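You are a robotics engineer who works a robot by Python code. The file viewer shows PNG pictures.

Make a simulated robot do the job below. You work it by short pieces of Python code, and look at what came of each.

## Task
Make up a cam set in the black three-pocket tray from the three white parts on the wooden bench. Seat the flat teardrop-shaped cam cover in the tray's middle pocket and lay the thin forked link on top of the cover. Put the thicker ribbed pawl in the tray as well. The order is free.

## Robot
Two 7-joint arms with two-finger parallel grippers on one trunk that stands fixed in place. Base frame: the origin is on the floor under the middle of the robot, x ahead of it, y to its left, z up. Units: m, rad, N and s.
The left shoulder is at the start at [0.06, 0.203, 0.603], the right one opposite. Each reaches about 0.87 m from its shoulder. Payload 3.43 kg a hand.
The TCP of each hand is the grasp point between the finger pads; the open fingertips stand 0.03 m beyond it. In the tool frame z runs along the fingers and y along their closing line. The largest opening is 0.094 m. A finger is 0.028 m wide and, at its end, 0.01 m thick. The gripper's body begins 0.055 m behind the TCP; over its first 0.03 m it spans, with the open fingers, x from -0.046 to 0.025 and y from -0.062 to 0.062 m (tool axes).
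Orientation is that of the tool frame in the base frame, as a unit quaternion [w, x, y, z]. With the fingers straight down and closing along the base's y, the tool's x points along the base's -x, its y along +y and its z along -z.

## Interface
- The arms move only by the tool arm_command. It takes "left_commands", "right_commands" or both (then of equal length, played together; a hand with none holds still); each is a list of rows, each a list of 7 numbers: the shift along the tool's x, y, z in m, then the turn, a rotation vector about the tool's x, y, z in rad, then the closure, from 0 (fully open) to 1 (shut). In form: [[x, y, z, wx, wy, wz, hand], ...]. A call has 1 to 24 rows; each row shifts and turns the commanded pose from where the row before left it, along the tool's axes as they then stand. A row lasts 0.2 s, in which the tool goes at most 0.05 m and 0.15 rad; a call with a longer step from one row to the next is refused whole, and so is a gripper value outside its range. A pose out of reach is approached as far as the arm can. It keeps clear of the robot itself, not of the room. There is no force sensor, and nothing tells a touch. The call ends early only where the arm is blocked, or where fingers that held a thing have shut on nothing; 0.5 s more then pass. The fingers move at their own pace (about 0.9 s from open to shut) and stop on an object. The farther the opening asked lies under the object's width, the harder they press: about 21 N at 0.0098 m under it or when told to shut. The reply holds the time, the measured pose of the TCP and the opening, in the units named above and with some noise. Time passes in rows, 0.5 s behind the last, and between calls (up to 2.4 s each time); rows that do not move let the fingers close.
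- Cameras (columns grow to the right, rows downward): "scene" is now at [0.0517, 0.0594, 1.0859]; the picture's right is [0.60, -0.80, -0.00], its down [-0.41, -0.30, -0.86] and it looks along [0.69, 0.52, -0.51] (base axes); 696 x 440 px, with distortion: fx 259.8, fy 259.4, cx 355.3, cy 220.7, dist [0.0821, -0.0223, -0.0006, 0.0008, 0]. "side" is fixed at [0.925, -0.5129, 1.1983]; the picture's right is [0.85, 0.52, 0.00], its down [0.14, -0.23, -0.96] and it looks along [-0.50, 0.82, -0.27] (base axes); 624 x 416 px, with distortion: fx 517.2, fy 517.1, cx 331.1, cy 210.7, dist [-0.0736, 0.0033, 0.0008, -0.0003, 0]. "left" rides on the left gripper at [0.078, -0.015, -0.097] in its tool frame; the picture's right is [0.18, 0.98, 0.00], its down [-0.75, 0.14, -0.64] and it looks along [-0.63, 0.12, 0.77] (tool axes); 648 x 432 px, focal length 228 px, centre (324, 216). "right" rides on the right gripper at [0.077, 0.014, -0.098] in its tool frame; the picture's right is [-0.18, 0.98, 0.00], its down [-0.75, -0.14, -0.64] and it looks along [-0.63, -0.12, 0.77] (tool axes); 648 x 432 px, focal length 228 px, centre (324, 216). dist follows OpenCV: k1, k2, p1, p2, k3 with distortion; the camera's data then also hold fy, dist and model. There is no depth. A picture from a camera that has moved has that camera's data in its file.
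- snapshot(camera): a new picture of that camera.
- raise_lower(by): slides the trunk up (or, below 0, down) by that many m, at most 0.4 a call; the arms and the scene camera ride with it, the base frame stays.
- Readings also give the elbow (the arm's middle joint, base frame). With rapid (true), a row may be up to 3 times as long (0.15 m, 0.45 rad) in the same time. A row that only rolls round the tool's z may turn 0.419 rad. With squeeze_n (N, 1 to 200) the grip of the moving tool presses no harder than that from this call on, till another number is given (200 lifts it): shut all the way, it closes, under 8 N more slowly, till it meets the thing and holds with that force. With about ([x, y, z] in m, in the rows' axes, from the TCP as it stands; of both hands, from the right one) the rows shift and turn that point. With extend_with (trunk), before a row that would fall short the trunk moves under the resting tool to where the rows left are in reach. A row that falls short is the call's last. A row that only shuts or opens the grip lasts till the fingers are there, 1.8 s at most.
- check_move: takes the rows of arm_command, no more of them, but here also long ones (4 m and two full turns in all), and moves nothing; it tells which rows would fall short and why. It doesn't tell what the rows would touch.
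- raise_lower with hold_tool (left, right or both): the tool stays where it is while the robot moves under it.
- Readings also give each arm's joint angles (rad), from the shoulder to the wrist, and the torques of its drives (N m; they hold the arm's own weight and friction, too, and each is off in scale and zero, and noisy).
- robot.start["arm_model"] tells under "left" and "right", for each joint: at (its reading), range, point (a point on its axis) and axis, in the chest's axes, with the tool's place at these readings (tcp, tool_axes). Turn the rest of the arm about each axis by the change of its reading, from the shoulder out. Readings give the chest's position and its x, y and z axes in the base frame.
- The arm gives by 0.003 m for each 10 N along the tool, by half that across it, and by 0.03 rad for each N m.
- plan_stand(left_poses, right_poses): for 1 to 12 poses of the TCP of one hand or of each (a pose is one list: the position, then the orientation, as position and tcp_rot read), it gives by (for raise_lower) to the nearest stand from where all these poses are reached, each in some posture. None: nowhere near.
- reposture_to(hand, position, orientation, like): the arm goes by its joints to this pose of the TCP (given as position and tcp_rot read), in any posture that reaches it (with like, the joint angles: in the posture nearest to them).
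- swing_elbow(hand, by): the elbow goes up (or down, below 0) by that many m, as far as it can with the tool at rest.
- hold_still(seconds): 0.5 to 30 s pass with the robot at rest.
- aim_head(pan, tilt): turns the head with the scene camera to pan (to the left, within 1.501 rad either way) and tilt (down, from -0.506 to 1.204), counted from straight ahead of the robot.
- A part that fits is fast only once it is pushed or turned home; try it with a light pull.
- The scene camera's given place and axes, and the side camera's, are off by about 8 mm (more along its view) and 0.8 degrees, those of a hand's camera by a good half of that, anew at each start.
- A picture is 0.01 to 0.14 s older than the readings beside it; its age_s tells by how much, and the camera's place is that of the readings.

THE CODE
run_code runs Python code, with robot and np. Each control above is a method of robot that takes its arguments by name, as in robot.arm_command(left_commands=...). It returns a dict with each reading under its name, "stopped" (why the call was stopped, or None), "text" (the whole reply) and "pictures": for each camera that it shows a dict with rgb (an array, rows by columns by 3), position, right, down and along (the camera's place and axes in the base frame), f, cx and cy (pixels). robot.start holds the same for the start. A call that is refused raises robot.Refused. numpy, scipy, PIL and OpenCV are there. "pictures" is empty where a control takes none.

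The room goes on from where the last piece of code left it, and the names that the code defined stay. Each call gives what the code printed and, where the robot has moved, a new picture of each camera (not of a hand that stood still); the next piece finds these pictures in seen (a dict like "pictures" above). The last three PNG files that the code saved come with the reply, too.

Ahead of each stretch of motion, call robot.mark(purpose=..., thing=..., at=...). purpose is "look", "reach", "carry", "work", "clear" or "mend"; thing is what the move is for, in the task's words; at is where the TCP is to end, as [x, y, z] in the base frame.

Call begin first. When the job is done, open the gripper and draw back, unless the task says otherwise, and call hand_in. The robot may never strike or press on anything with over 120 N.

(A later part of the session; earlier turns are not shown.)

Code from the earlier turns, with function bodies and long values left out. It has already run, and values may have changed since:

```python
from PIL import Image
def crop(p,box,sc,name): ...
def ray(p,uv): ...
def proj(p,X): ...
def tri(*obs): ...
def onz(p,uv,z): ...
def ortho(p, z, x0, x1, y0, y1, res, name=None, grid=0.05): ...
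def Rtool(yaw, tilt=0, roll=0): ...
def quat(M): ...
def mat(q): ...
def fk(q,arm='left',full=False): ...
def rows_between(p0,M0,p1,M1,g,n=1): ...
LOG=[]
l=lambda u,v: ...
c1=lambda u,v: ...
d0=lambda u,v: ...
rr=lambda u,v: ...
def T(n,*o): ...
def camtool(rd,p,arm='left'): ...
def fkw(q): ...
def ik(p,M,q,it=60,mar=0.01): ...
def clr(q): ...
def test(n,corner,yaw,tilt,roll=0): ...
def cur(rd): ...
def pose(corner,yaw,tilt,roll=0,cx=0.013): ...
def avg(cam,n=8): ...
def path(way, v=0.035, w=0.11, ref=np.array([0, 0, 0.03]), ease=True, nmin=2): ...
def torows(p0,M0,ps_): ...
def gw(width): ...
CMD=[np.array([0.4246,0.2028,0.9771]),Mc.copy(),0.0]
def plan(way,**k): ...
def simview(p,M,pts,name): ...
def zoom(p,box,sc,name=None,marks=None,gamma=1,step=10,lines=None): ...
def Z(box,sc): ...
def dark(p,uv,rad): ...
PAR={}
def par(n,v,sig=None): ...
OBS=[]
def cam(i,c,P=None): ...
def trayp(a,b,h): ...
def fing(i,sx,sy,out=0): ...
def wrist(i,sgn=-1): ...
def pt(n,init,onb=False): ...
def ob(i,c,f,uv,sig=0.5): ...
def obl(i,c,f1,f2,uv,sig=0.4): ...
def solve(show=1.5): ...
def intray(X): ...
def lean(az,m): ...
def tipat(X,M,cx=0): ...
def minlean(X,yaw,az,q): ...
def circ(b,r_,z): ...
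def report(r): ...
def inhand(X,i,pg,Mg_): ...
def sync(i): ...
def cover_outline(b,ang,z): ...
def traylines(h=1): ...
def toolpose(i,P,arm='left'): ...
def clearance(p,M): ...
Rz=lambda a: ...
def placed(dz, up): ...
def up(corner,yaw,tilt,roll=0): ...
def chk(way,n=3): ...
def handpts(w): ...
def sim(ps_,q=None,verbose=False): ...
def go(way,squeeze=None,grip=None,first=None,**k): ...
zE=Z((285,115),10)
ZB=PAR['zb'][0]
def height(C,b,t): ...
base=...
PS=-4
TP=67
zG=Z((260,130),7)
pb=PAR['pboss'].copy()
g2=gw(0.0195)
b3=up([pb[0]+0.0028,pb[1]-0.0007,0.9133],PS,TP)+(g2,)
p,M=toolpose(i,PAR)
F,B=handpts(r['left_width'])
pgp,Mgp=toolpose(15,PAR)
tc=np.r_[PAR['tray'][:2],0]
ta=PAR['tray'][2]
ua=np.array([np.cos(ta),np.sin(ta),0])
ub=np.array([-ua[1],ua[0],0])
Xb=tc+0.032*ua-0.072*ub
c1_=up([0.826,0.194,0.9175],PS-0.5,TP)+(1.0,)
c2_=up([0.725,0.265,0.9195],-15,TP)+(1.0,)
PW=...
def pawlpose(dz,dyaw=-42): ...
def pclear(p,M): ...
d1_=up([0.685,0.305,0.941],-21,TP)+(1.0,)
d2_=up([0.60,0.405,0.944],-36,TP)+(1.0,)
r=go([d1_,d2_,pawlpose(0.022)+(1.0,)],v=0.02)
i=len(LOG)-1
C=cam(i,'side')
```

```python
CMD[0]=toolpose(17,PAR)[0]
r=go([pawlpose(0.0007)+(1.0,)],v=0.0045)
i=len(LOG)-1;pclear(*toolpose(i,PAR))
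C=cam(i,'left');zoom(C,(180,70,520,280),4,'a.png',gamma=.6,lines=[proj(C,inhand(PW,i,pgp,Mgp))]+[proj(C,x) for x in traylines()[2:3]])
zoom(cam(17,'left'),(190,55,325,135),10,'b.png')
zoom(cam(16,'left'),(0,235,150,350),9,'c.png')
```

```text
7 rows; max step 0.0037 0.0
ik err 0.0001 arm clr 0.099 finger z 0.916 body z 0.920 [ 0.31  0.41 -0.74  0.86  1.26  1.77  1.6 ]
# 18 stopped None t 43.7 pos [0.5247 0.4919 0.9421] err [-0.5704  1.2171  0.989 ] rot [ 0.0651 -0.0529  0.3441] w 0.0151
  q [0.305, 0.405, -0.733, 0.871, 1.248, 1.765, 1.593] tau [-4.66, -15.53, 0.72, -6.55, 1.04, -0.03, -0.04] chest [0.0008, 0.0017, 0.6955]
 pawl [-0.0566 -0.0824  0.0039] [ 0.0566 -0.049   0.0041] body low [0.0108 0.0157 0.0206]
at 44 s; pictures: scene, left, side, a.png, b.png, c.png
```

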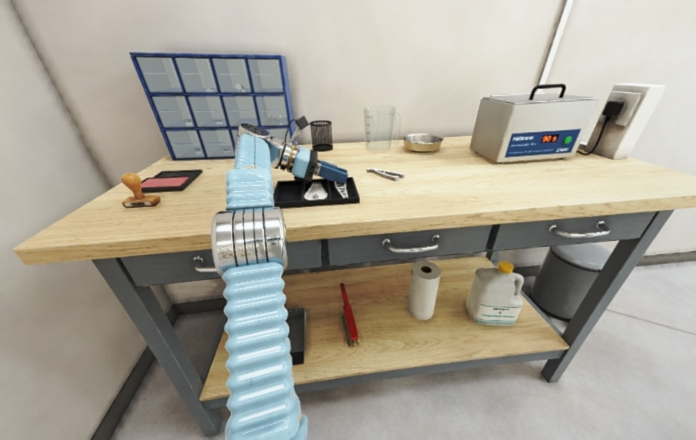

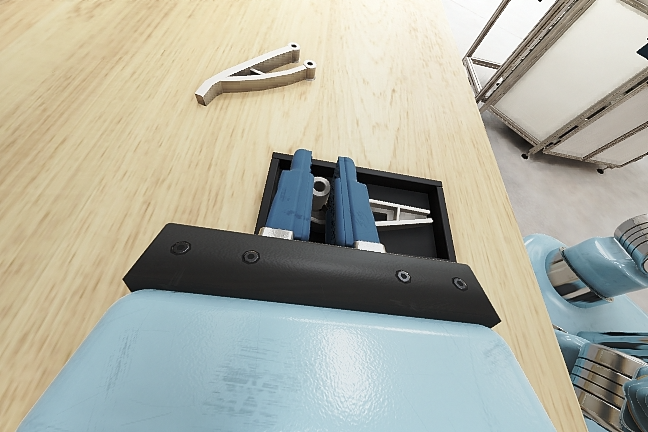

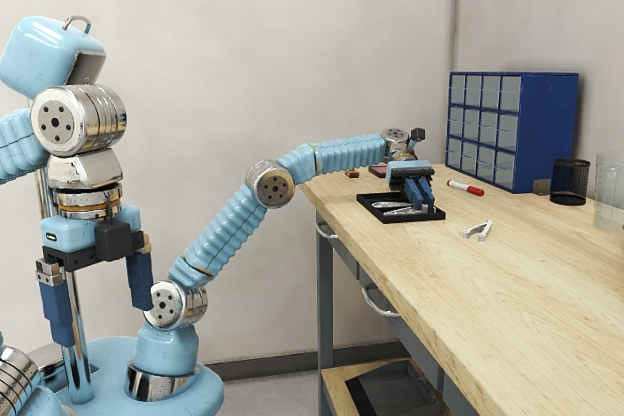

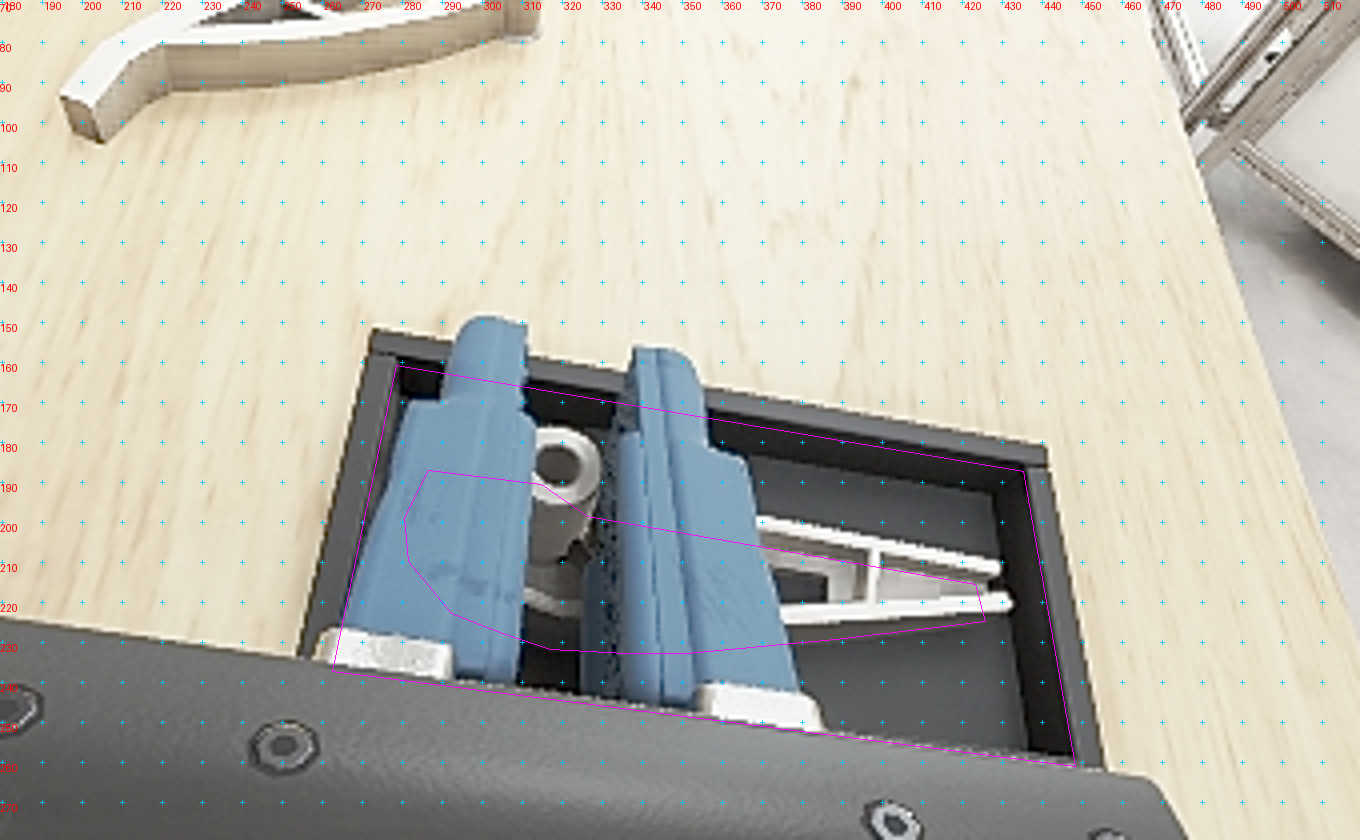

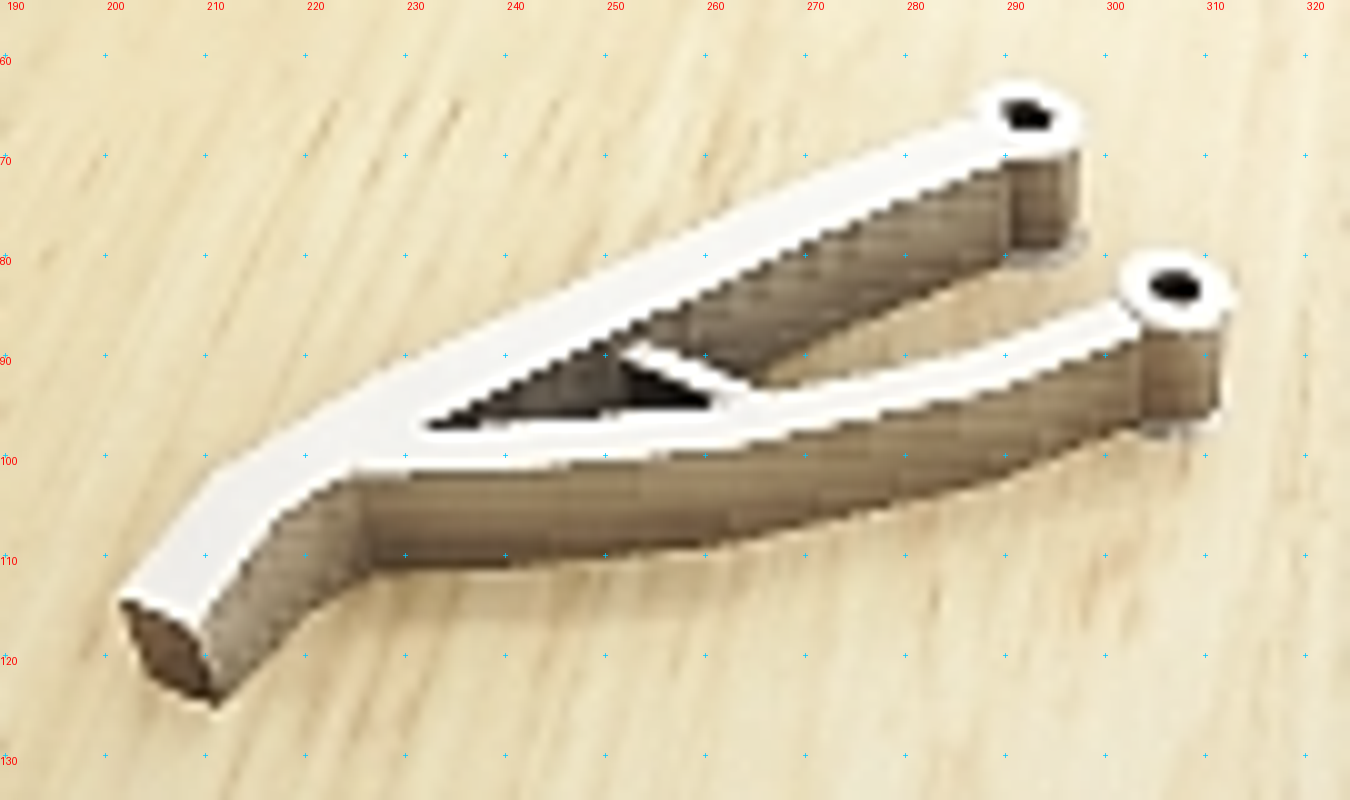

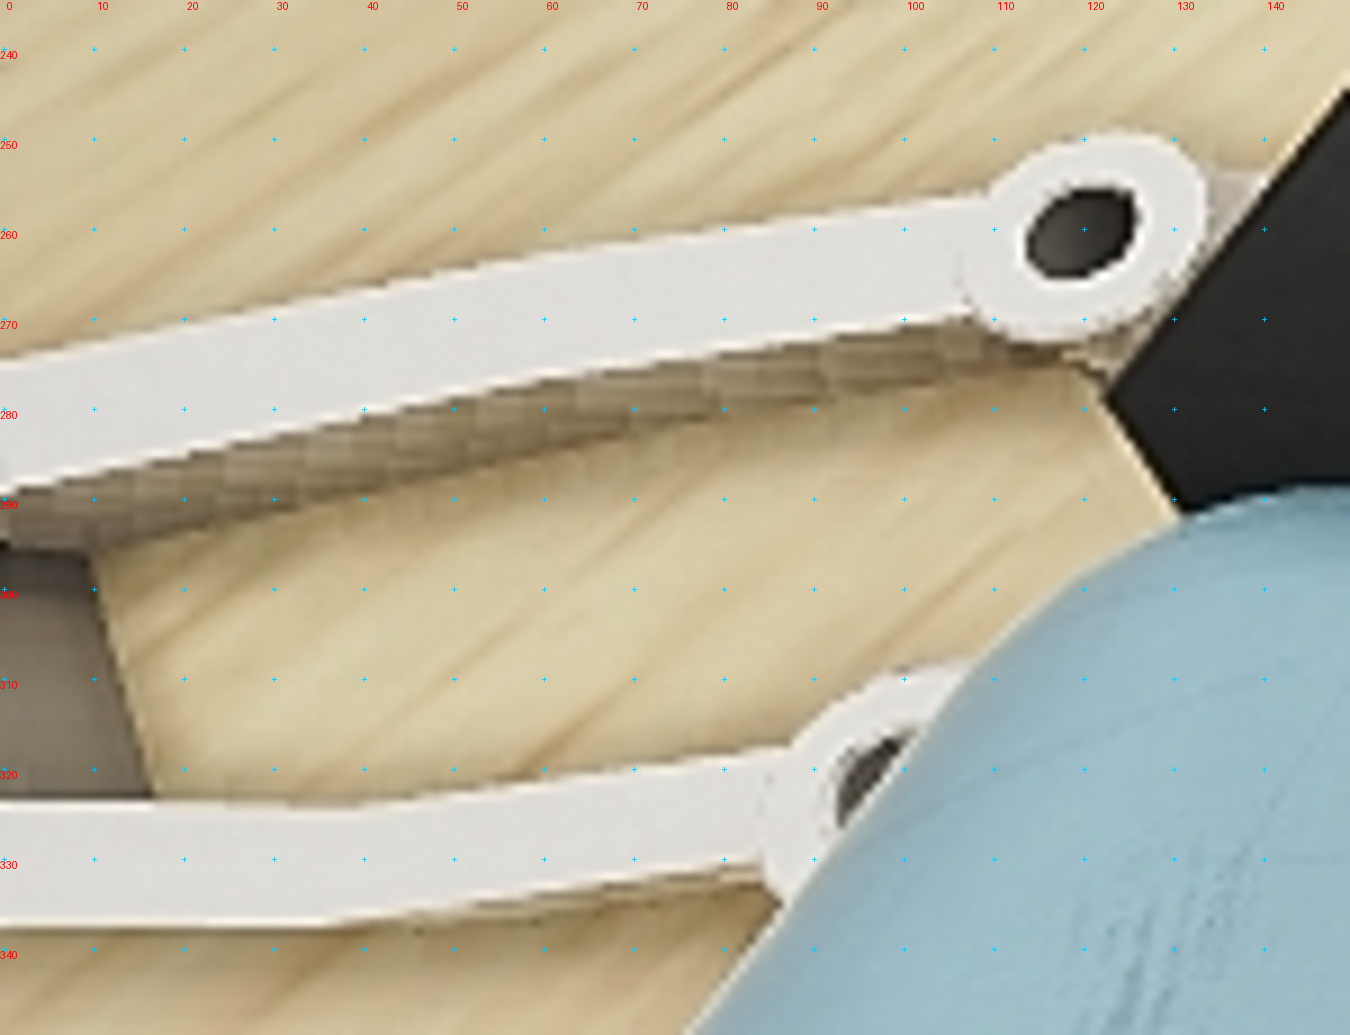

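```python
zH=Z((190,55),10);zI=Z((0,235),9);zJ=Z((0,70),7);zK=Z((180,70),4);zL=Z((180,100),4);zM=Z((450,205),16)
ob(18,'left',trayp(1,-1,1),zK(371,326),.5);ob(18,'left',trayp(-1,-1,1),zK(1047,445),.5)
ob(17,'left',trayp(1,-1,1),zL(372,278),.5);ob(17,'left',trayp(-1,-1,1),zL(990,381),.5)
f=pt('lk1',[.69,.38,.912]);ob(17,'left',f,zH(1027,115),.3);ob(16,'left',f,zI(1081,233),.4);ob(1,'side',f,zM(505,473),.5);ob(18,'left',f,dark(LOG[18][1]['left'],(294,46.5),3.5),.4)
f=pt('lk2',[.66,.38,.912]);ob(17,'left',f,zH(1175,286),.3);ob(1,'side',f,zM(255,422),.4);ob(18,'left',f,dark(LOG[18][1]['left'],(309.5,63),3.5),.4);ob(13,'left',f,(1,279.5),1.5)
f=pt('lkt',[.67,.48,.912]);ob(17,'left',f,zH(197,624),.4);ob(10,'left',f,zJ(1098,806),.4)
f=pt('lkb',[.67,.48],True);ob(17,'left',f,zH(218,710),.4);ob(10,'left',f,zJ(1122,752),.4)
SD=solve(2)
for k in ('c_left','zb','tray','n16','n17','n18','lk1','lk2','lkt','lkb'):print(k,PAR[k],SD[k])
ZB=PAR['zb'][0]
ortho(cam(17,'left'),PAR['lkt'][2],0.635,0.715,0.365,0.505,0.00011,'a.png',0.01)
ortho(cam(12,'left'),ZB+0.009,0.40,0.54,0.44,0.58,0.00014,'b.png',0.01)
```

```text
cost 136.21058477334583 366
 res 97 1 side [465.4375 230.875 ] [3.2547 5.561 ]
 res 99 13 left [  1.  279.5] [-1.5078 40.1346]
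c_left [ 0.0033  0.0069 -0.0027 -0.0075 -0.0059 -0.01  ] [0.0002 0.0003 0.0004 0.0016 0.0015 0.0011]
zb [0.9004] [0.0004]
tray [0.465  0.5054 0.7836 0.0679 0.1019 0.0153] [0.0003 0.0003 0.0015 0.0002 0.0002 0.0003]
n16 [ 0.      0.      0.      0.0001 -0.     -0.0001] [0.0004 0.0004 0.0004 0.0015 0.0015 0.0015]
n17 [-0.0003 -0.0001 -0.0003 -0.     -0.0001 -0.0011] [0.0003 0.0003 0.0003 0.0014 0.0014 0.0014]
n18 [-0.0004  0.0001 -0.0003  0.0002  0.0003 -0.0005] [0.0003 0.0003 0.0003 0.0014 0.0014 0.0013]
lk1 [0.6904 0.3804 0.9129] [0.0004 0.0004 0.0005]
lk2 [0.6685 0.3758 0.9057] [0.0006 0.0006 0.0006]
lkt [0.6675 0.4916 0.9097] [0.0012 0.0004 0.0009]
lkb [0.6678 0.4916] [0.0008 0.0004]
at 44 s; pictures: a.png, b.png
```

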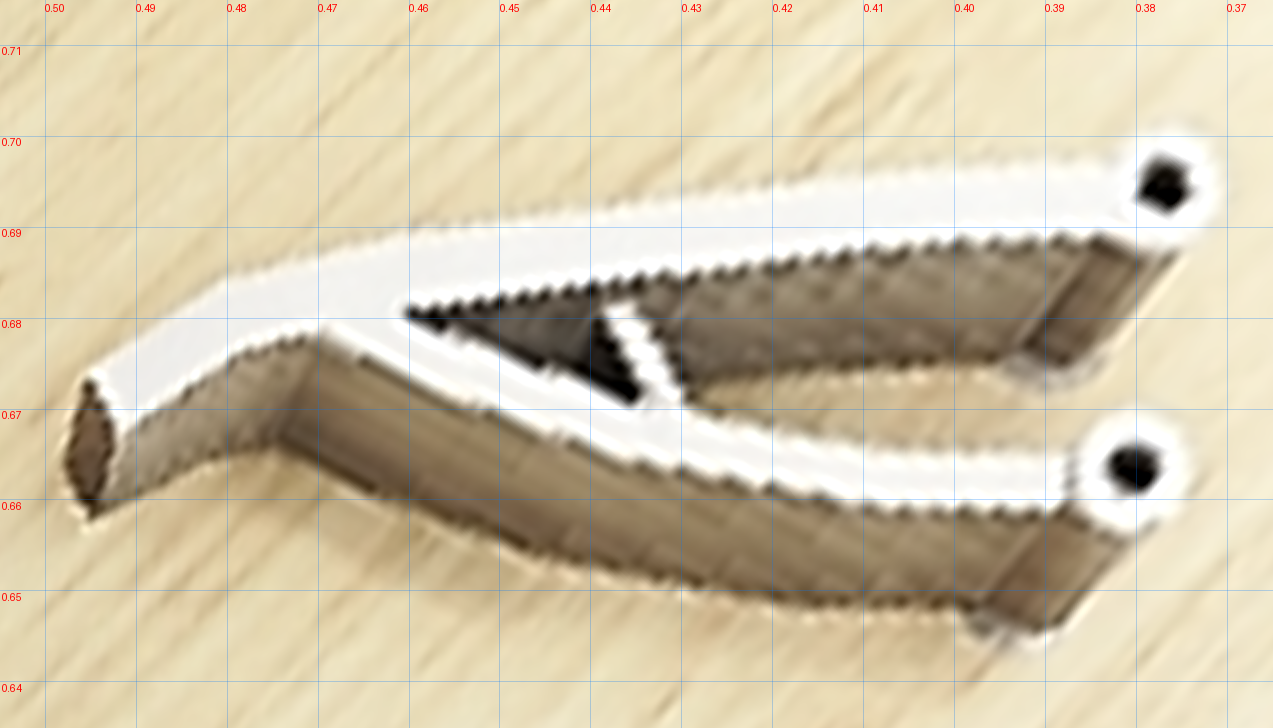

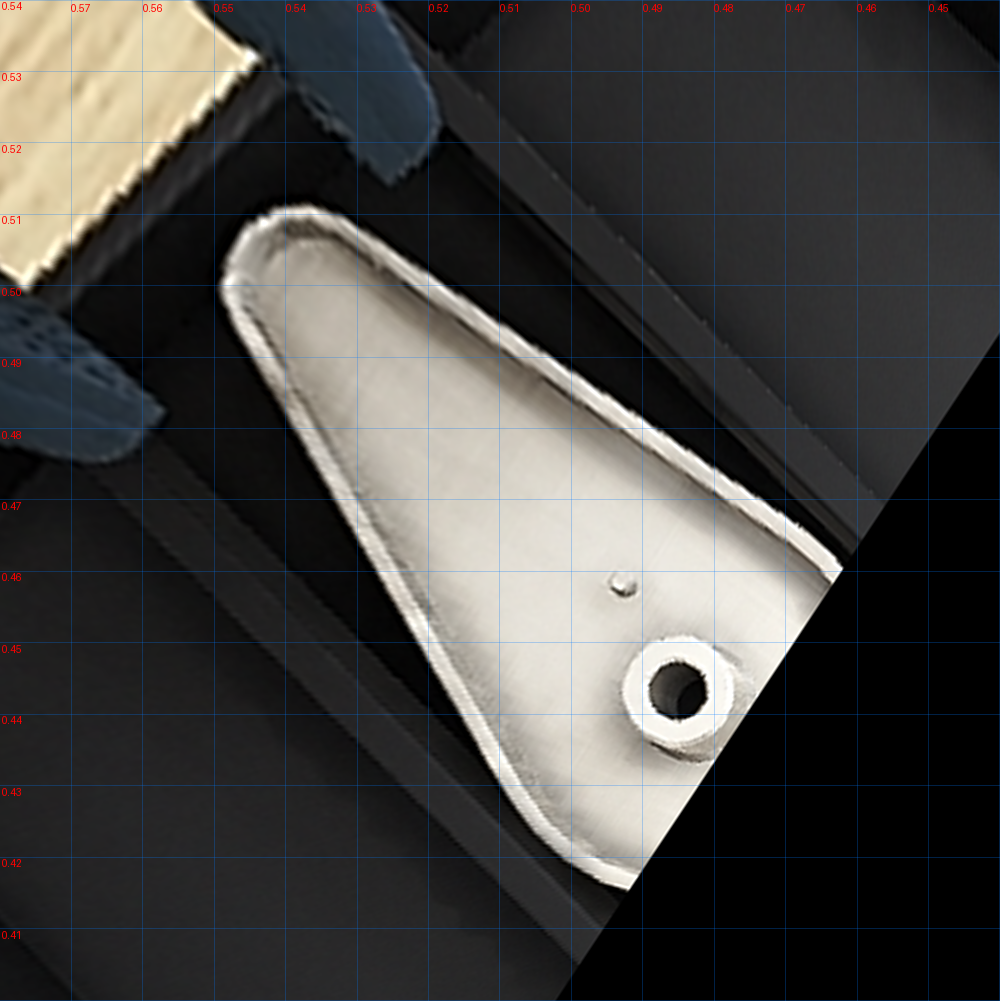

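```python
OBS.pop(99)
SD=solve(2)
for k in ('c_left','zb','tray','lk1','lk2','lkt','lkb'):print(k,PAR[k],SD[k])
ZB=PAR['zb'][0];C17=cam(17,'left')
for b_,t_ in [((372,573),(355,477)),((720,545),(712,452)),((1140,425),(1140,338))]:print(height(C17,zH(*b_),zH(*t_)))
print('jug',onz(cam(18,'scene'),(378,151),ZB))
tc=np.r_[PAR['tray'][:2],0];ta=PAR['tray'][2];ua=np.array([np.cos(ta),np.sin(ta),0]);ub=np.array([-ua[1],ua[0],0])
g3=gw(0.0195)
cn=CMD[0]+CMD[1]@[-.014,0,.03]
e1=up(cn+[0,0,.014],-46,TP)+(g3,);e2=up(cn+[0.012,-0.012,.042],-36,70)+(g3,)
ps_,rows=plan([e1,e2],v=0.012);qa=sim(ps_)
hov=up([0.655,0.415,0.955],58,64)
grs=up([0.666,0.428,0.9028],76,61)
plc=up(tc-0.006*ua+0.012*ub+[0,0,0.912],35,61)
for q3 in (-0.6,-0.3,0,0.3,0.6):
    qb,e=ik(*hov,np.array([-0.2,0.6,q3,0.7,2.0-q3,-1.3,1.0]));print('seed',q3,qb.round(2),e)
    tr=[fkw(qa+(qb-qa)*t) for t in np.linspace(0,1,21)];F,B=handpts(.02);P_=np.array([x[0] for x in tr]);d=(P_[-1]-P_[0]);
    tt=np.clip((P_-P_[0])@d/(d@d),0,1)
    print('  swing: dev %.3f minz %.3f clr %.3f'%(np.linalg.norm(P_-P_[0]-tt[:,None]*d,axis=1).max(),min((np.r_[F,B]@x[1].T+x[0])[:,2].min() for x in tr),min(clr(qa+(qb-qa)*t) for t in np.linspace(0,1,21))),P_[10])
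    q=sim(path([hov+(g3,),grs+(g3,)],v=.01),qb)
    q=sim(path([grs+(g3,),up([0.645,0.43,0.935],66,61)+(g3,),(plc[0]+[0,0,.025],plc[1],g3),plc+(g3,)],v=.015),q)
```

```text
cost 46.143712601641965 364
c_left [ 0.0031  0.0069 -0.0024 -0.0071 -0.0047 -0.0096] [0.0002 0.0003 0.0004 0.0016 0.0015 0.0011]
zb [0.9004] [0.0004]
tray [0.465  0.5055 0.7837 0.0678 0.1019 0.0153] [0.0003 0.0003 0.0015 0.0002 0.0002 0.0003]
lk1 [0.6904 0.3803 0.9126] [0.0004 0.0004 0.0005]
lk2 [0.6595 0.3842 0.913 ] [0.0007 0.0007 0.0006]
lkt [0.6669 0.4917 0.9098] [0.0012 0.0004 0.0009]
lkb [0.6672 0.4917] [0.0007 0.0004]
(array([0.6758, 0.4713, 0.9004]), array([-0.0002, -0.0006,  0.0107]))
(array([0.6629, 0.4399, 0.9004]), array([-0.    , -0.    ,  0.0108]))
(array([0.6566, 0.3898, 0.9004]), array([0.0006, 0.0007, 0.0102]))
jug [0.8807 0.5858 0.9004]
6 rows; max step 0.0101 0.057
ik err 0.0000 arm clr 0.101 finger z 0.922 body z 0.926 [ 0.13  0.28 -0.77  1.    1.18  1.53  1.7 ]
seed -0.6 [-0.58  0.54 -0.75  0.98  2.2  -1.08  1.12] 2.535449756085601e-05
  swing: dev 0.149 minz 0.955 clr 0.136 [0.6936 0.4892 1.0867]
ik err 0.0000 arm clr 0.105 finger z 0.903 body z 0.914 [-0.39  0.81 -0.75  0.62  2.33 -1.37  1.19]
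ik err 0.0001 arm clr 0.117 finger z 0.911 body z 0.922 [-0.92 -0.53 -0.67  1.85  1.66 -1.07  0.94]
seed -0.3 [-0.42  0.49 -0.43  0.98  1.99 -1.17  1.17] 5.546467729704881e-06
  swing: dev 0.147 minz 0.955 clr 0.136 [0.695  0.485  1.0864]
ik err 0.0000 arm clr 0.104 finger z 0.903 body z 0.914 [-0.3   0.77 -0.46  0.62  2.09 -1.43  1.24]
ik err 0.0001 arm clr 0.116 finger z 0.911 body z 0.922 [-0.54 -0.41 -0.51  1.85  1.84 -0.85  0.89]
seed 0 [-0.25  0.46 -0.11  0.98  1.82 -1.25  1.2 ] 1.5118943915974909e-06
  swing: dev 0.143 minz 0.955 clr 0.135 [0.6991 0.481  1.0824]
ik err 0.0000 arm clr 0.100 finger z 0.903 body z 0.914 [-0.21  0.75 -0.16  0.62  1.86 -1.5   1.27]
ik err 0.0001 arm clr 0.112 finger z 0.911 body z 0.922 [-0.18 -0.36 -0.3   1.85  2.   -0.71  0.81]
seed 0.3 [-0.07  0.47  0.21  0.98  1.66 -1.34  1.22] 7.5491277597630825e-06
  swing: dev 0.138 minz 0.955 clr 0.131 [0.7063 0.4755 1.0751]
ik err 0.0000 arm clr 0.093 finger z 0.903 body z 0.914 [-0.1   0.75  0.14  0.62  1.64 -1.58  1.28]
ik err 0.0001 arm clr 0.104 finger z 0.911 body z 0.922 [ 0.14 -0.33 -0.09  1.85  2.16 -0.6   0.72]
seed 0.6 [ 0.1   0.5   0.53  0.98  1.5  -1.43  1.22] 1.8040976030008628e-06
  swing: dev 0.132 minz 0.955 clr 0.123 [0.7169 0.4665 1.0645]
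ik err 0.0000 arm clr 0.082 finger z 0.903 body z 0.914 [-0.01  0.77  0.43  0.62  1.42 -1.65  1.28]
ik err 0.0001 arm clr 0.093 finger z 0.911 body z 0.922 [ 0.44 -0.34  0.11  1.85  2.33 -0.52  0.6 ]
at 44 s; pictures: none, as the robot has not moved
```

```python
robot.mark(purpose="clear",thing="ribbed pawl",at=[float(x) for x in e2[0]])
r=go([e1,e2],first=g3,v=0.012)
if not r['stopped']:
    robot.mark(purpose="reach",thing="forked link",at=[float(x) for x in grs[0]])
    hov=up([0.655,0.41,0.952],60,64)
    qb,e=ik(*hov,np.array([-0.2,0.6,-0.3,0.7,2.3,-1.3,1.0]));print(qb,e)
    r=robot.reposture_to(hand='left',position=[float(x) for x in hov[0]],orientation=quat(hov[1]),like=[float(x) for x in qb])
    CMD[0],CMD[1]=hov;report(r)
zoom(cam(19,'left'),(180,100,560,300),3,'a.png',gamma=.6,step=20)
```

```text
6 rows; max step 0.0101 0.057
ik err 0.0000 arm clr 0.101 finger z 0.922 body z 0.926 [ 0.13  0.28 -0.77  1.    1.18  1.53  1.7 ]
# 19 stopped None t 45.9 pos [0.5339 0.4767 0.9821] err [0.2423 0.1958 0.218 ] rot [-0.2163  0.0171  0.1515] w 0.0186
  q [0.11, 0.283, -0.812, 0.997, 1.203, 1.543, 1.695] tau [-4.42, -12.19, 1.41, -6.58, 1.04, -0.17, -0.05] chest [0.0008, 0.0016, 0.6955]
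[-0.4347  0.5128 -0.4393  0.9635  1.9928 -1.2024  1.1951] 8.869897232074312e-06
# 20 stopped None t 50.4 pos [0.6446 0.3914 0.9795] err [ 0.0133 -0.5636  1.7657] rot [ 0.0121  0.0383 -0.2509] w 0.0186
  q [-0.459, 0.508, -0.473, 0.969, 2.007, -1.194, 1.189] tau [-6.17, -13.11, 0.94, -6.88, -0.98, 0.51, 0.01] chest [0.0026, -0.0003, 0.6936]
at 50 s; pictures: scene, left, side, a.png
```

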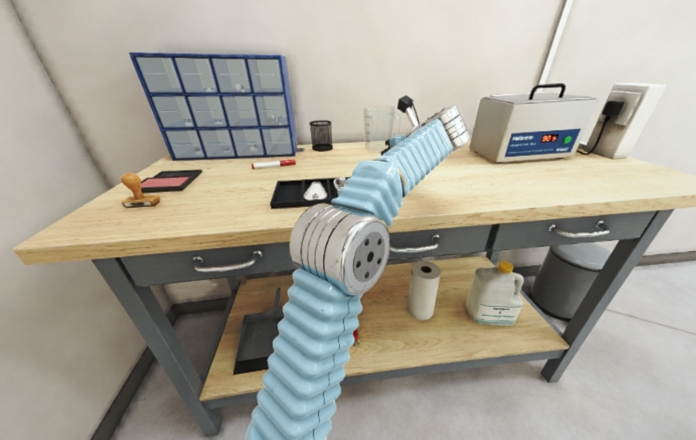

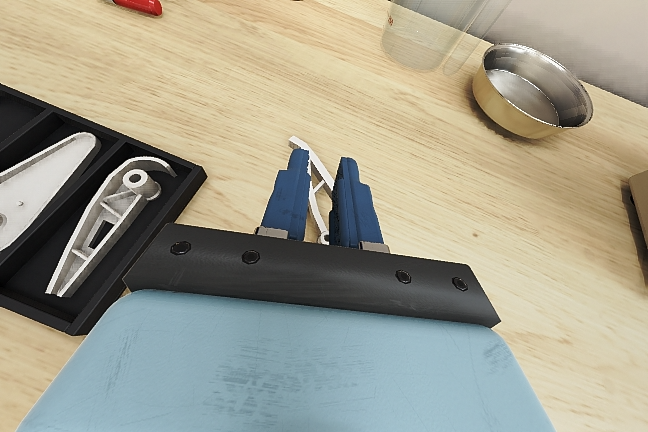

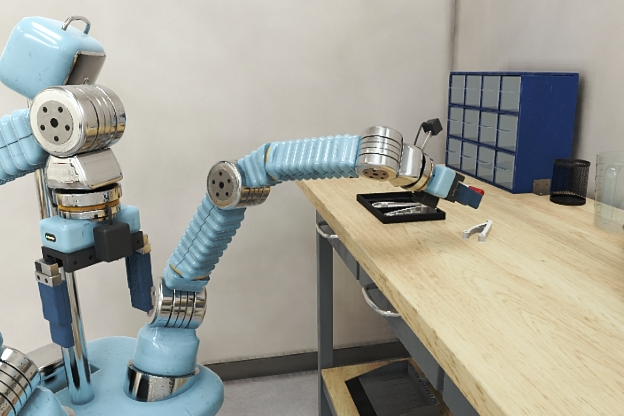

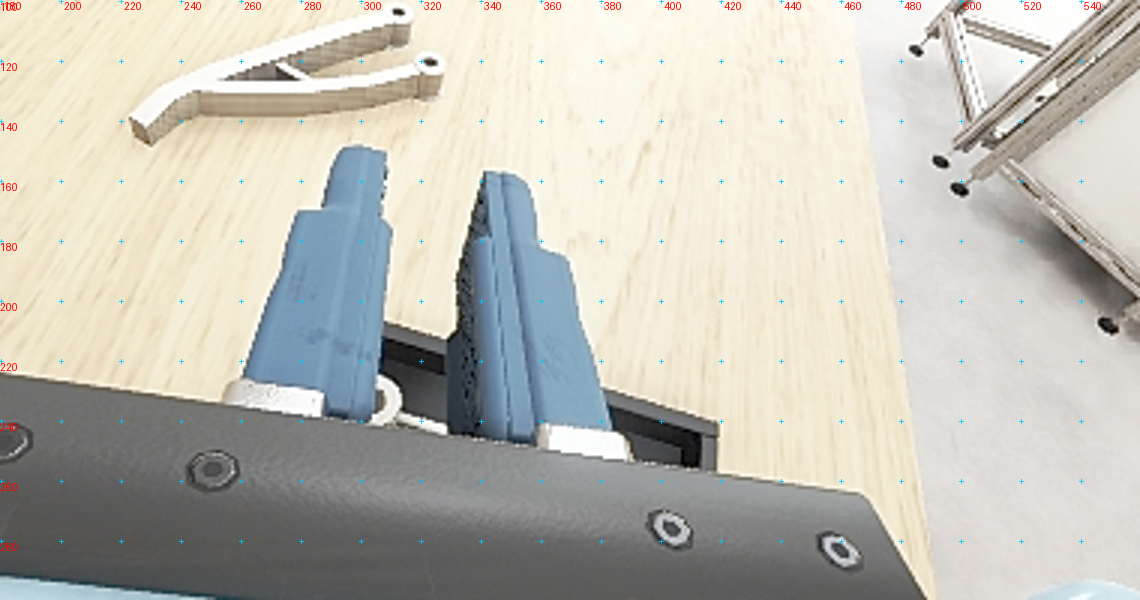

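```python
zN=Z((180,100),3)
ob(19,'left',pt('lk1',0),dark(LOG[19][1]['left'],zN(399,12),3.5),.3);ob(19,'left',pt('lk2',0),dark(LOG[19][1]['left'],zN(429,62),3.7),.3);ob(19,'left',trayp(-1,-1,1),zN(719,422),.7)
SD=solve(2)
for k in ('zb','lk1','lk2'):print(k,PAR[k],SD[k])
ZL=0.9111
a=ortho(cam(19,'left'),ZL,0.645,0.705,0.365,0.505,0.00011,None,0.01)
b=ortho(cam(20,'left'),ZL,0.645,0.705,0.365,0.505,0.00011,None,0.01)
c=ortho(cam(16,'left'),ZL,0.645,0.705,0.365,0.505,0.00011,'b.png',0.01)
Image.fromarray(np.vstack([np.array(a),np.array(b)])).save('a.png')
C=cam(20,'left');zoom(C,(0,75,345,345),4,'c.png',gamma=.7,step=20,lines=[proj(C,x) for x in traylines()[1:2]])
```

```text
cost 47.35645432123364 376
 res 6 3 left [360.9 197.5] [-0.3256 -0.9479]
zb [0.9004] [0.0004]
lk1 [0.6904 0.3803 0.9127] [0.0004 0.0004 0.0005]
lk2 [0.6596 0.3839 0.913 ] [0.0006 0.0006 0.0006]
at 50 s; pictures: b.png, a.png, c.png
```

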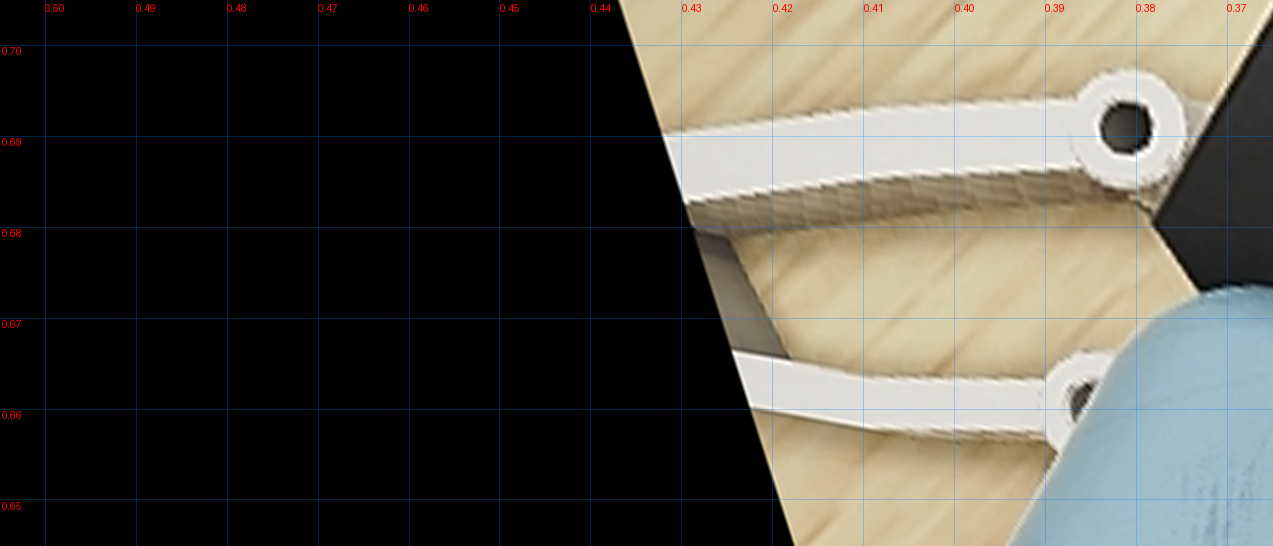

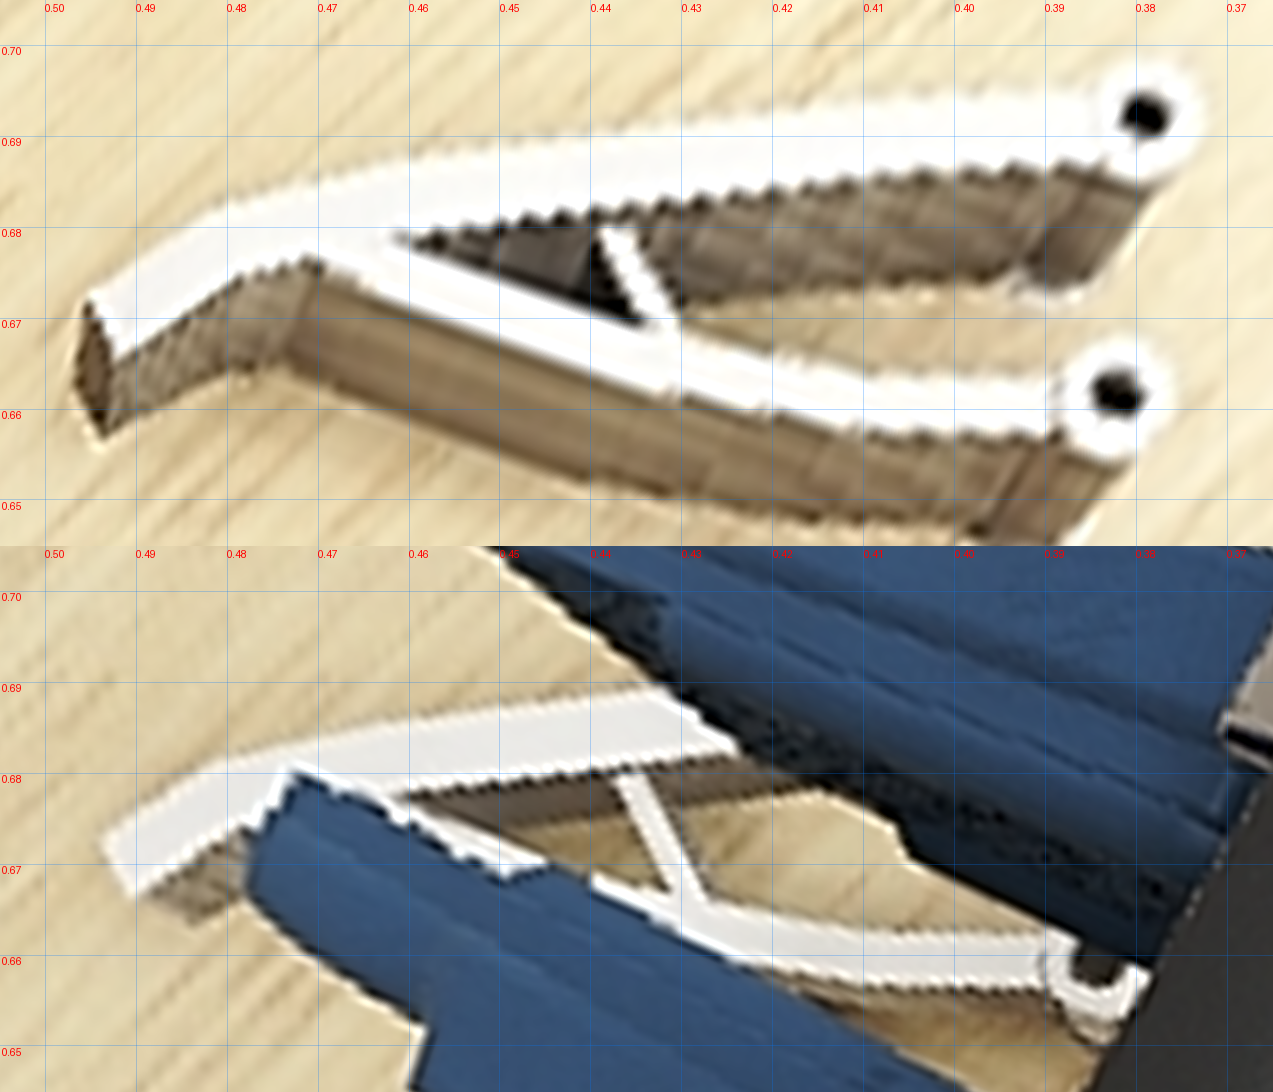

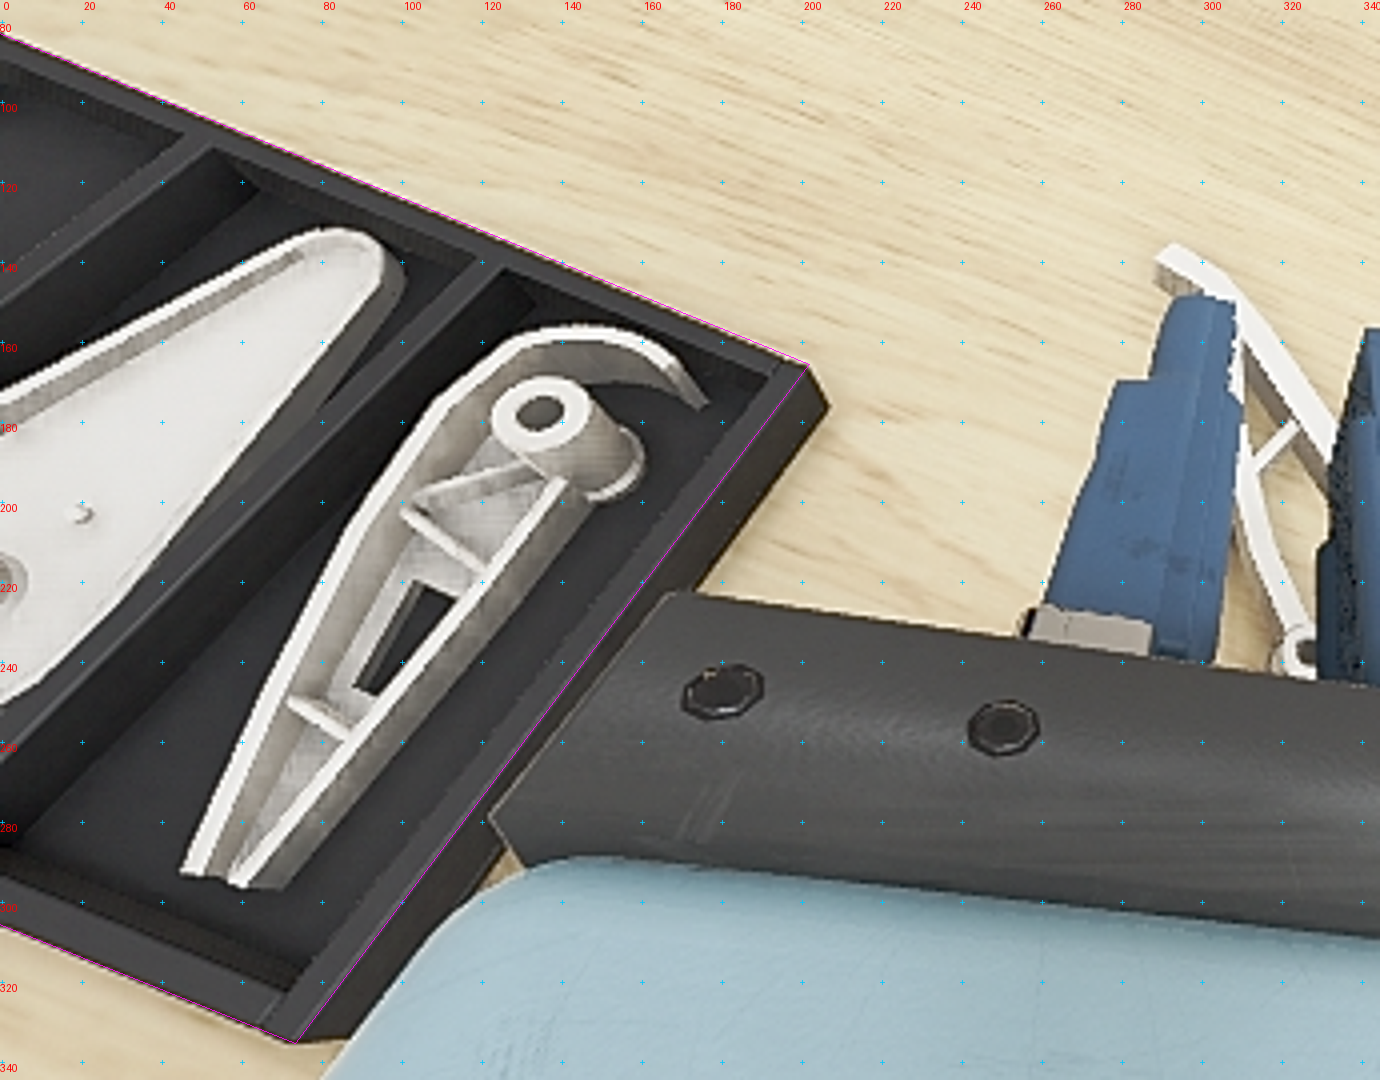

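```python
zO=Z((0,75),4)
ob(20,'left',trayp(1,-1,1),zO(808,365),.4);ob(20,'left',trayp(1,-1,0),zO(830,408),.4);ob(20,'left',trayp(-1,-1,1),zO(293,1045),.5)
def fromo(i,x,y,off=0): return proj(cam(i,'left'),[0.705-(y-off)*.00011,0.505-x*.00011,ZL])[0]
f=pt('xb',[.68,.436,.912]);o1=fromo(19,614,228);o2=fromo(20,627,773,546);ob(19,'left',f,o1,.5);ob(20,'left',f,o2,.5)
f=pt('crotch',[.678,.461,.912]);o1=fromo(19,392,238);o2=fromo(20,398,797,546);ob(19,'left',f,o1,.7);ob(20,'left',f,o2,.7)
f=pt('lkt2',[.672,.494,.91]);o1=fromo(19,91,297);o2=fromo(20,103,841,546);ob(19,'left',f,o1,.5);ob(20,'left',f,o2,.5);ob(17,'left',f,zH(118,596),.5);ob(10,'left',f,zJ(1106,833),.5)
ob(20,'left',pt('lkt',0),fromo(20,133,897,546),.5);ob(20,'left',pt('lk2',0),zO(1309,652),.7)
SD=solve(2)
for k in ('zb','tray','n20','lk1','lk2','xb','crotch','lkt','lkt2'):print(k,PAR[k],SD[k])
ZL=0.912
a=ortho(cam(19,'left'),ZL,0.645,0.705,0.365,0.505,0.00011,None,0.01)
b=ortho(cam(20,'left'),ZL,0.645,0.705,0.365,0.505,0.00011,None,0.01)
Image.fromarray(np.vstack([np.array(a),np.array(b)])).save('a.png')
qc=np.array(LOG[20][0]['left_joint angles']);CMD[0]=toolpose(20,PAR)[0]
for th_ in (61,63,65):
  for ps in (78,80,82,84):
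    print(th_,ps,[(round(np.linalg.norm(p-0.205*M[:,2]-[0.0615,0.2025,0.694]),4),chk([(p,M)])[:12]) for p,M in (up([0.6617,0.421,z],ps,th_) for z in(0.9165,0.9035))])
```

```text
cost 50.38711379876476 417
zb [0.9003] [0.0003]
tray [0.465  0.5055 0.7836 0.0678 0.1019 0.0154] [0.0003 0.0002 0.0013 0.0001 0.0002 0.0003]
n20 [ 0.0003  0.0001  0.0002  0.0003 -0.0002 -0.0001] [0.0003 0.0003 0.0003 0.0014 0.0014 0.0013]
lk1 [0.6903 0.3803 0.9126] [0.0004 0.0004 0.0005]
lk2 [0.6593 0.3841 0.9132] [0.0005 0.0004 0.0005]
xb [0.681  0.4369 0.9099] [0.0007 0.0005 0.0008]
crotch [0.6782 0.4618 0.911 ] [0.0009 0.0007 0.0011]
lkt [0.6671 0.4915 0.9098] [0.0006 0.0003 0.0005]
lkt2 [0.6735 0.4952 0.9097] [0.0006 0.0003 0.0006]
61 78 [(np.float64(0.6592), 'every row is'), (np.float64(0.6524), 'every row is')]
61 80 [(np.float64(0.6649), 'every row is'), (np.float64(0.6582), 'every row is')]
61 82 [(np.float64(0.6707), 'left hand wo'), (np.float64(0.664), 'every row is')]
61 84 [(np.float64(0.6766), 'left hand wo'), (np.float64(0.67), 'left hand wo')]
63 78 [(np.float64(0.6546), 'every row is'), (np.float64(0.6479), 'every row is')]
63 80 [(np.float64(0.6605), 'every row is'), (np.float64(0.6539), 'every row is')]
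63 82 [(np.float64(0.6665), 'every row is'), (np.float64(0.6599), 'every row is')]
63 84 [(np.float64(0.6725), 'left hand wo'), (np.float64(0.666), 'every row is')]
65 78 [(np.float64(0.65), 'every row is'), (np.float64(0.6435), 'every row is')]
65 80 [(np.float64(0.6561), 'every row is'), (np.float64(0.6496), 'every row is')]
65 82 [(np.float64(0.6622), 'every row is'), (np.float64(0.6558), 'every row is')]
65 84 [(np.float64(0.6684), 'every row is'), (np.float64(0.662), 'every row is')]
at 50 s; pictures: scene, side, a.png
```

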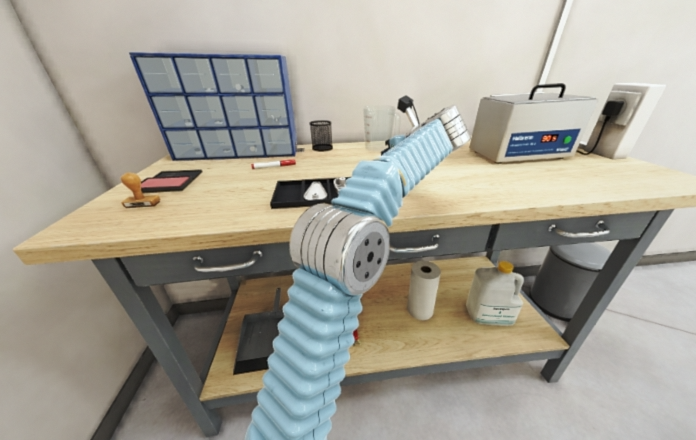

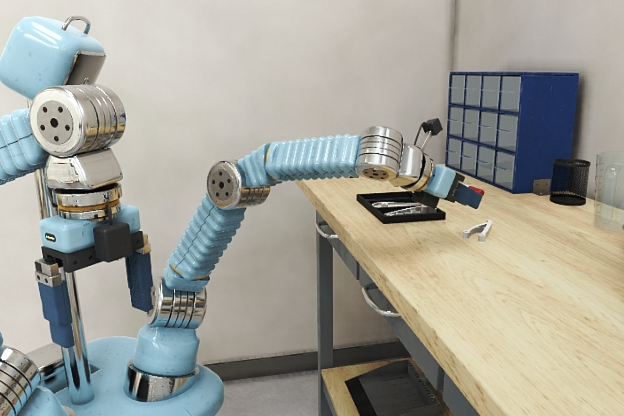

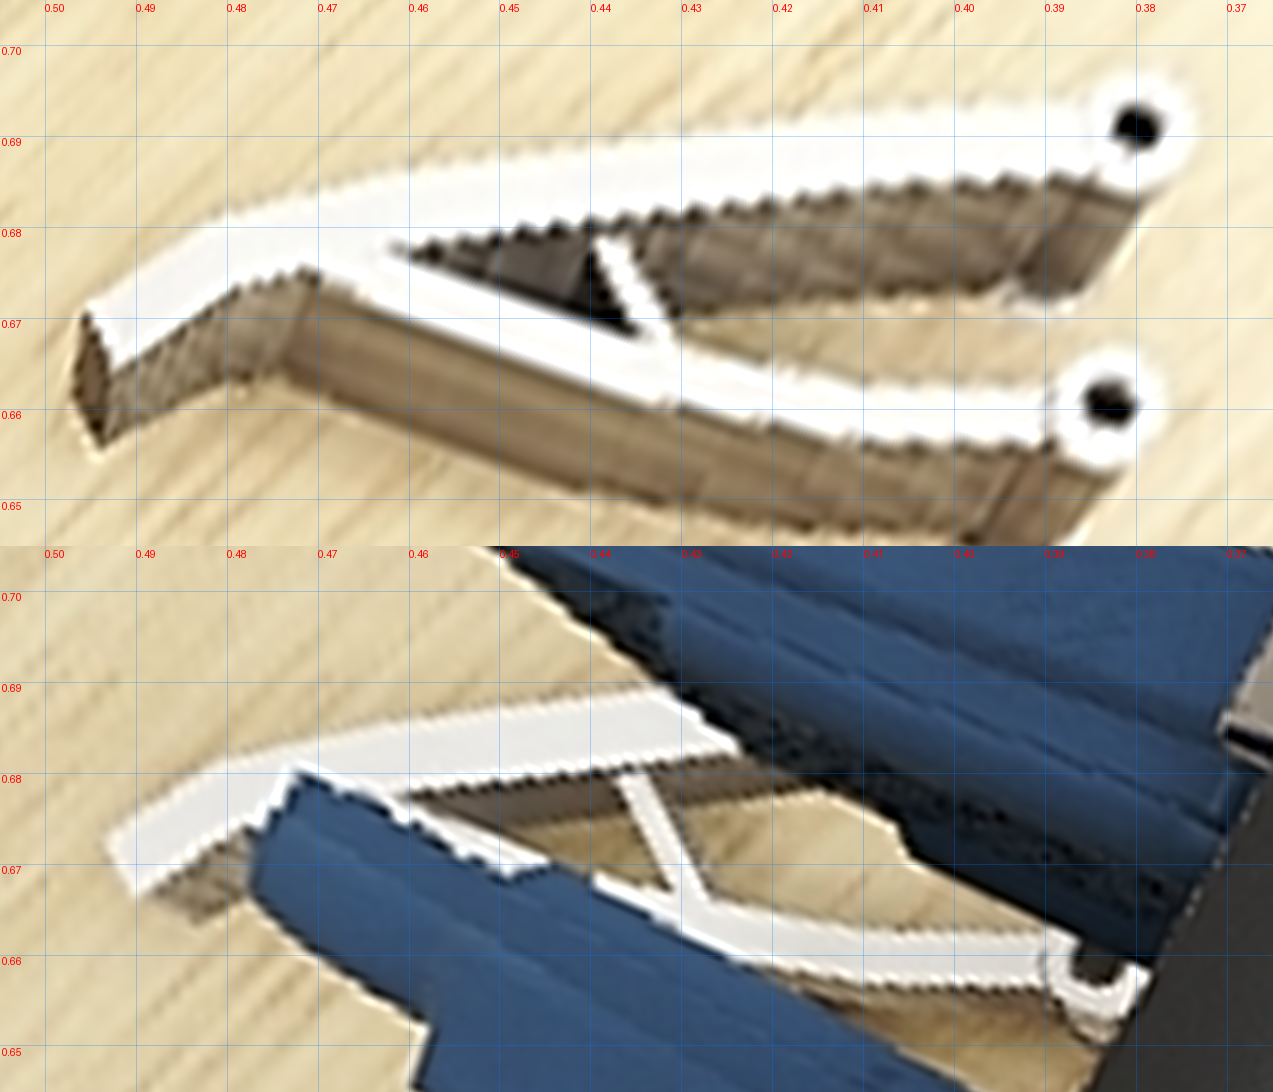

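```python
LK=np.array([[.6735,.4952],[.6815,.4815],[.6865,.462],[.6895,.435],[.6928,.41],[.694,.386],[.6965,.3803],[.6947,.3759],[.6903,.3741],[.6859,.3759],[.6841,.3803],[.686,.386],[.6845,.41],[.682,.425],[.6805,.4345],[.666,.4275],[.6625,.411],[.6622,.3895],[.6655,.3841],[.6637,.3797],[.6593,.3779],[.6549,.3797],[.6531,.3841],[.6563,.3895],[.6567,.411],[.6595,.425],[.6625,.436],[.6765,.471],[.6745,.479],[.6671,.4915],[.6735,.4952]])
LKT=np.c_[LK,np.interp(LK[:,1],[.374,.389,.39,.46,.495],[.9128,.9128,.9116,.911,.9097])];LKB=np.c_[LK,np.full(len(LK),ZB)]
PL=80;TL=63;g4=gw(0.0125)
robot.mark(purpose="reach",thing="forked link",at=[float(x) for x in up([0.6616,0.421,0.9033],PL,TL)[0]])
r=go([up([0.6605,0.419,0.926],76,TL)+(g4,),up([0.6616,0.421,0.9155],PL,TL)+(g4,)],v=0.007,w=0.07)
i=len(LOG)-1;C=cam(i,'left');zoom(C,(250,80,400,250),7,'a.png',gamma=.9,lines=[proj(C,LKT)])
C=cam(i,'side');p,M=toolpose(i,PAR);F,B=handpts(r['left_width'])
zoom(C,(410,175,510,255),11,'b.png',marks=proj(C,F@M.T+p),gamma=.8,lines=[proj(C,LKT)])
```

```text
8 rows; max step 0.0062 0.058
ik err 0.0001 arm clr 0.097 finger z 0.916 body z 0.926 [-0.29  0.87 -0.5   0.43  2.11 -1.53  1.19]
# 21 stopped None t 52.5 pos [0.6583 0.4017 0.9421] err [0.238  0.7648 0.5062] rot [-0.09    0.2286 -0.1403] w 0.0143
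  q [-0.291, 0.853, -0.489, 0.452, 2.098, -1.531, 1.196] tau [-7.73, -18.17, -0.49, -6.37, -1.04, 0.48, 0.03] chest [0.0028, -0.0003, 0.6936]
at 53 s; pictures: scene, left, side, a.png, b.png
```

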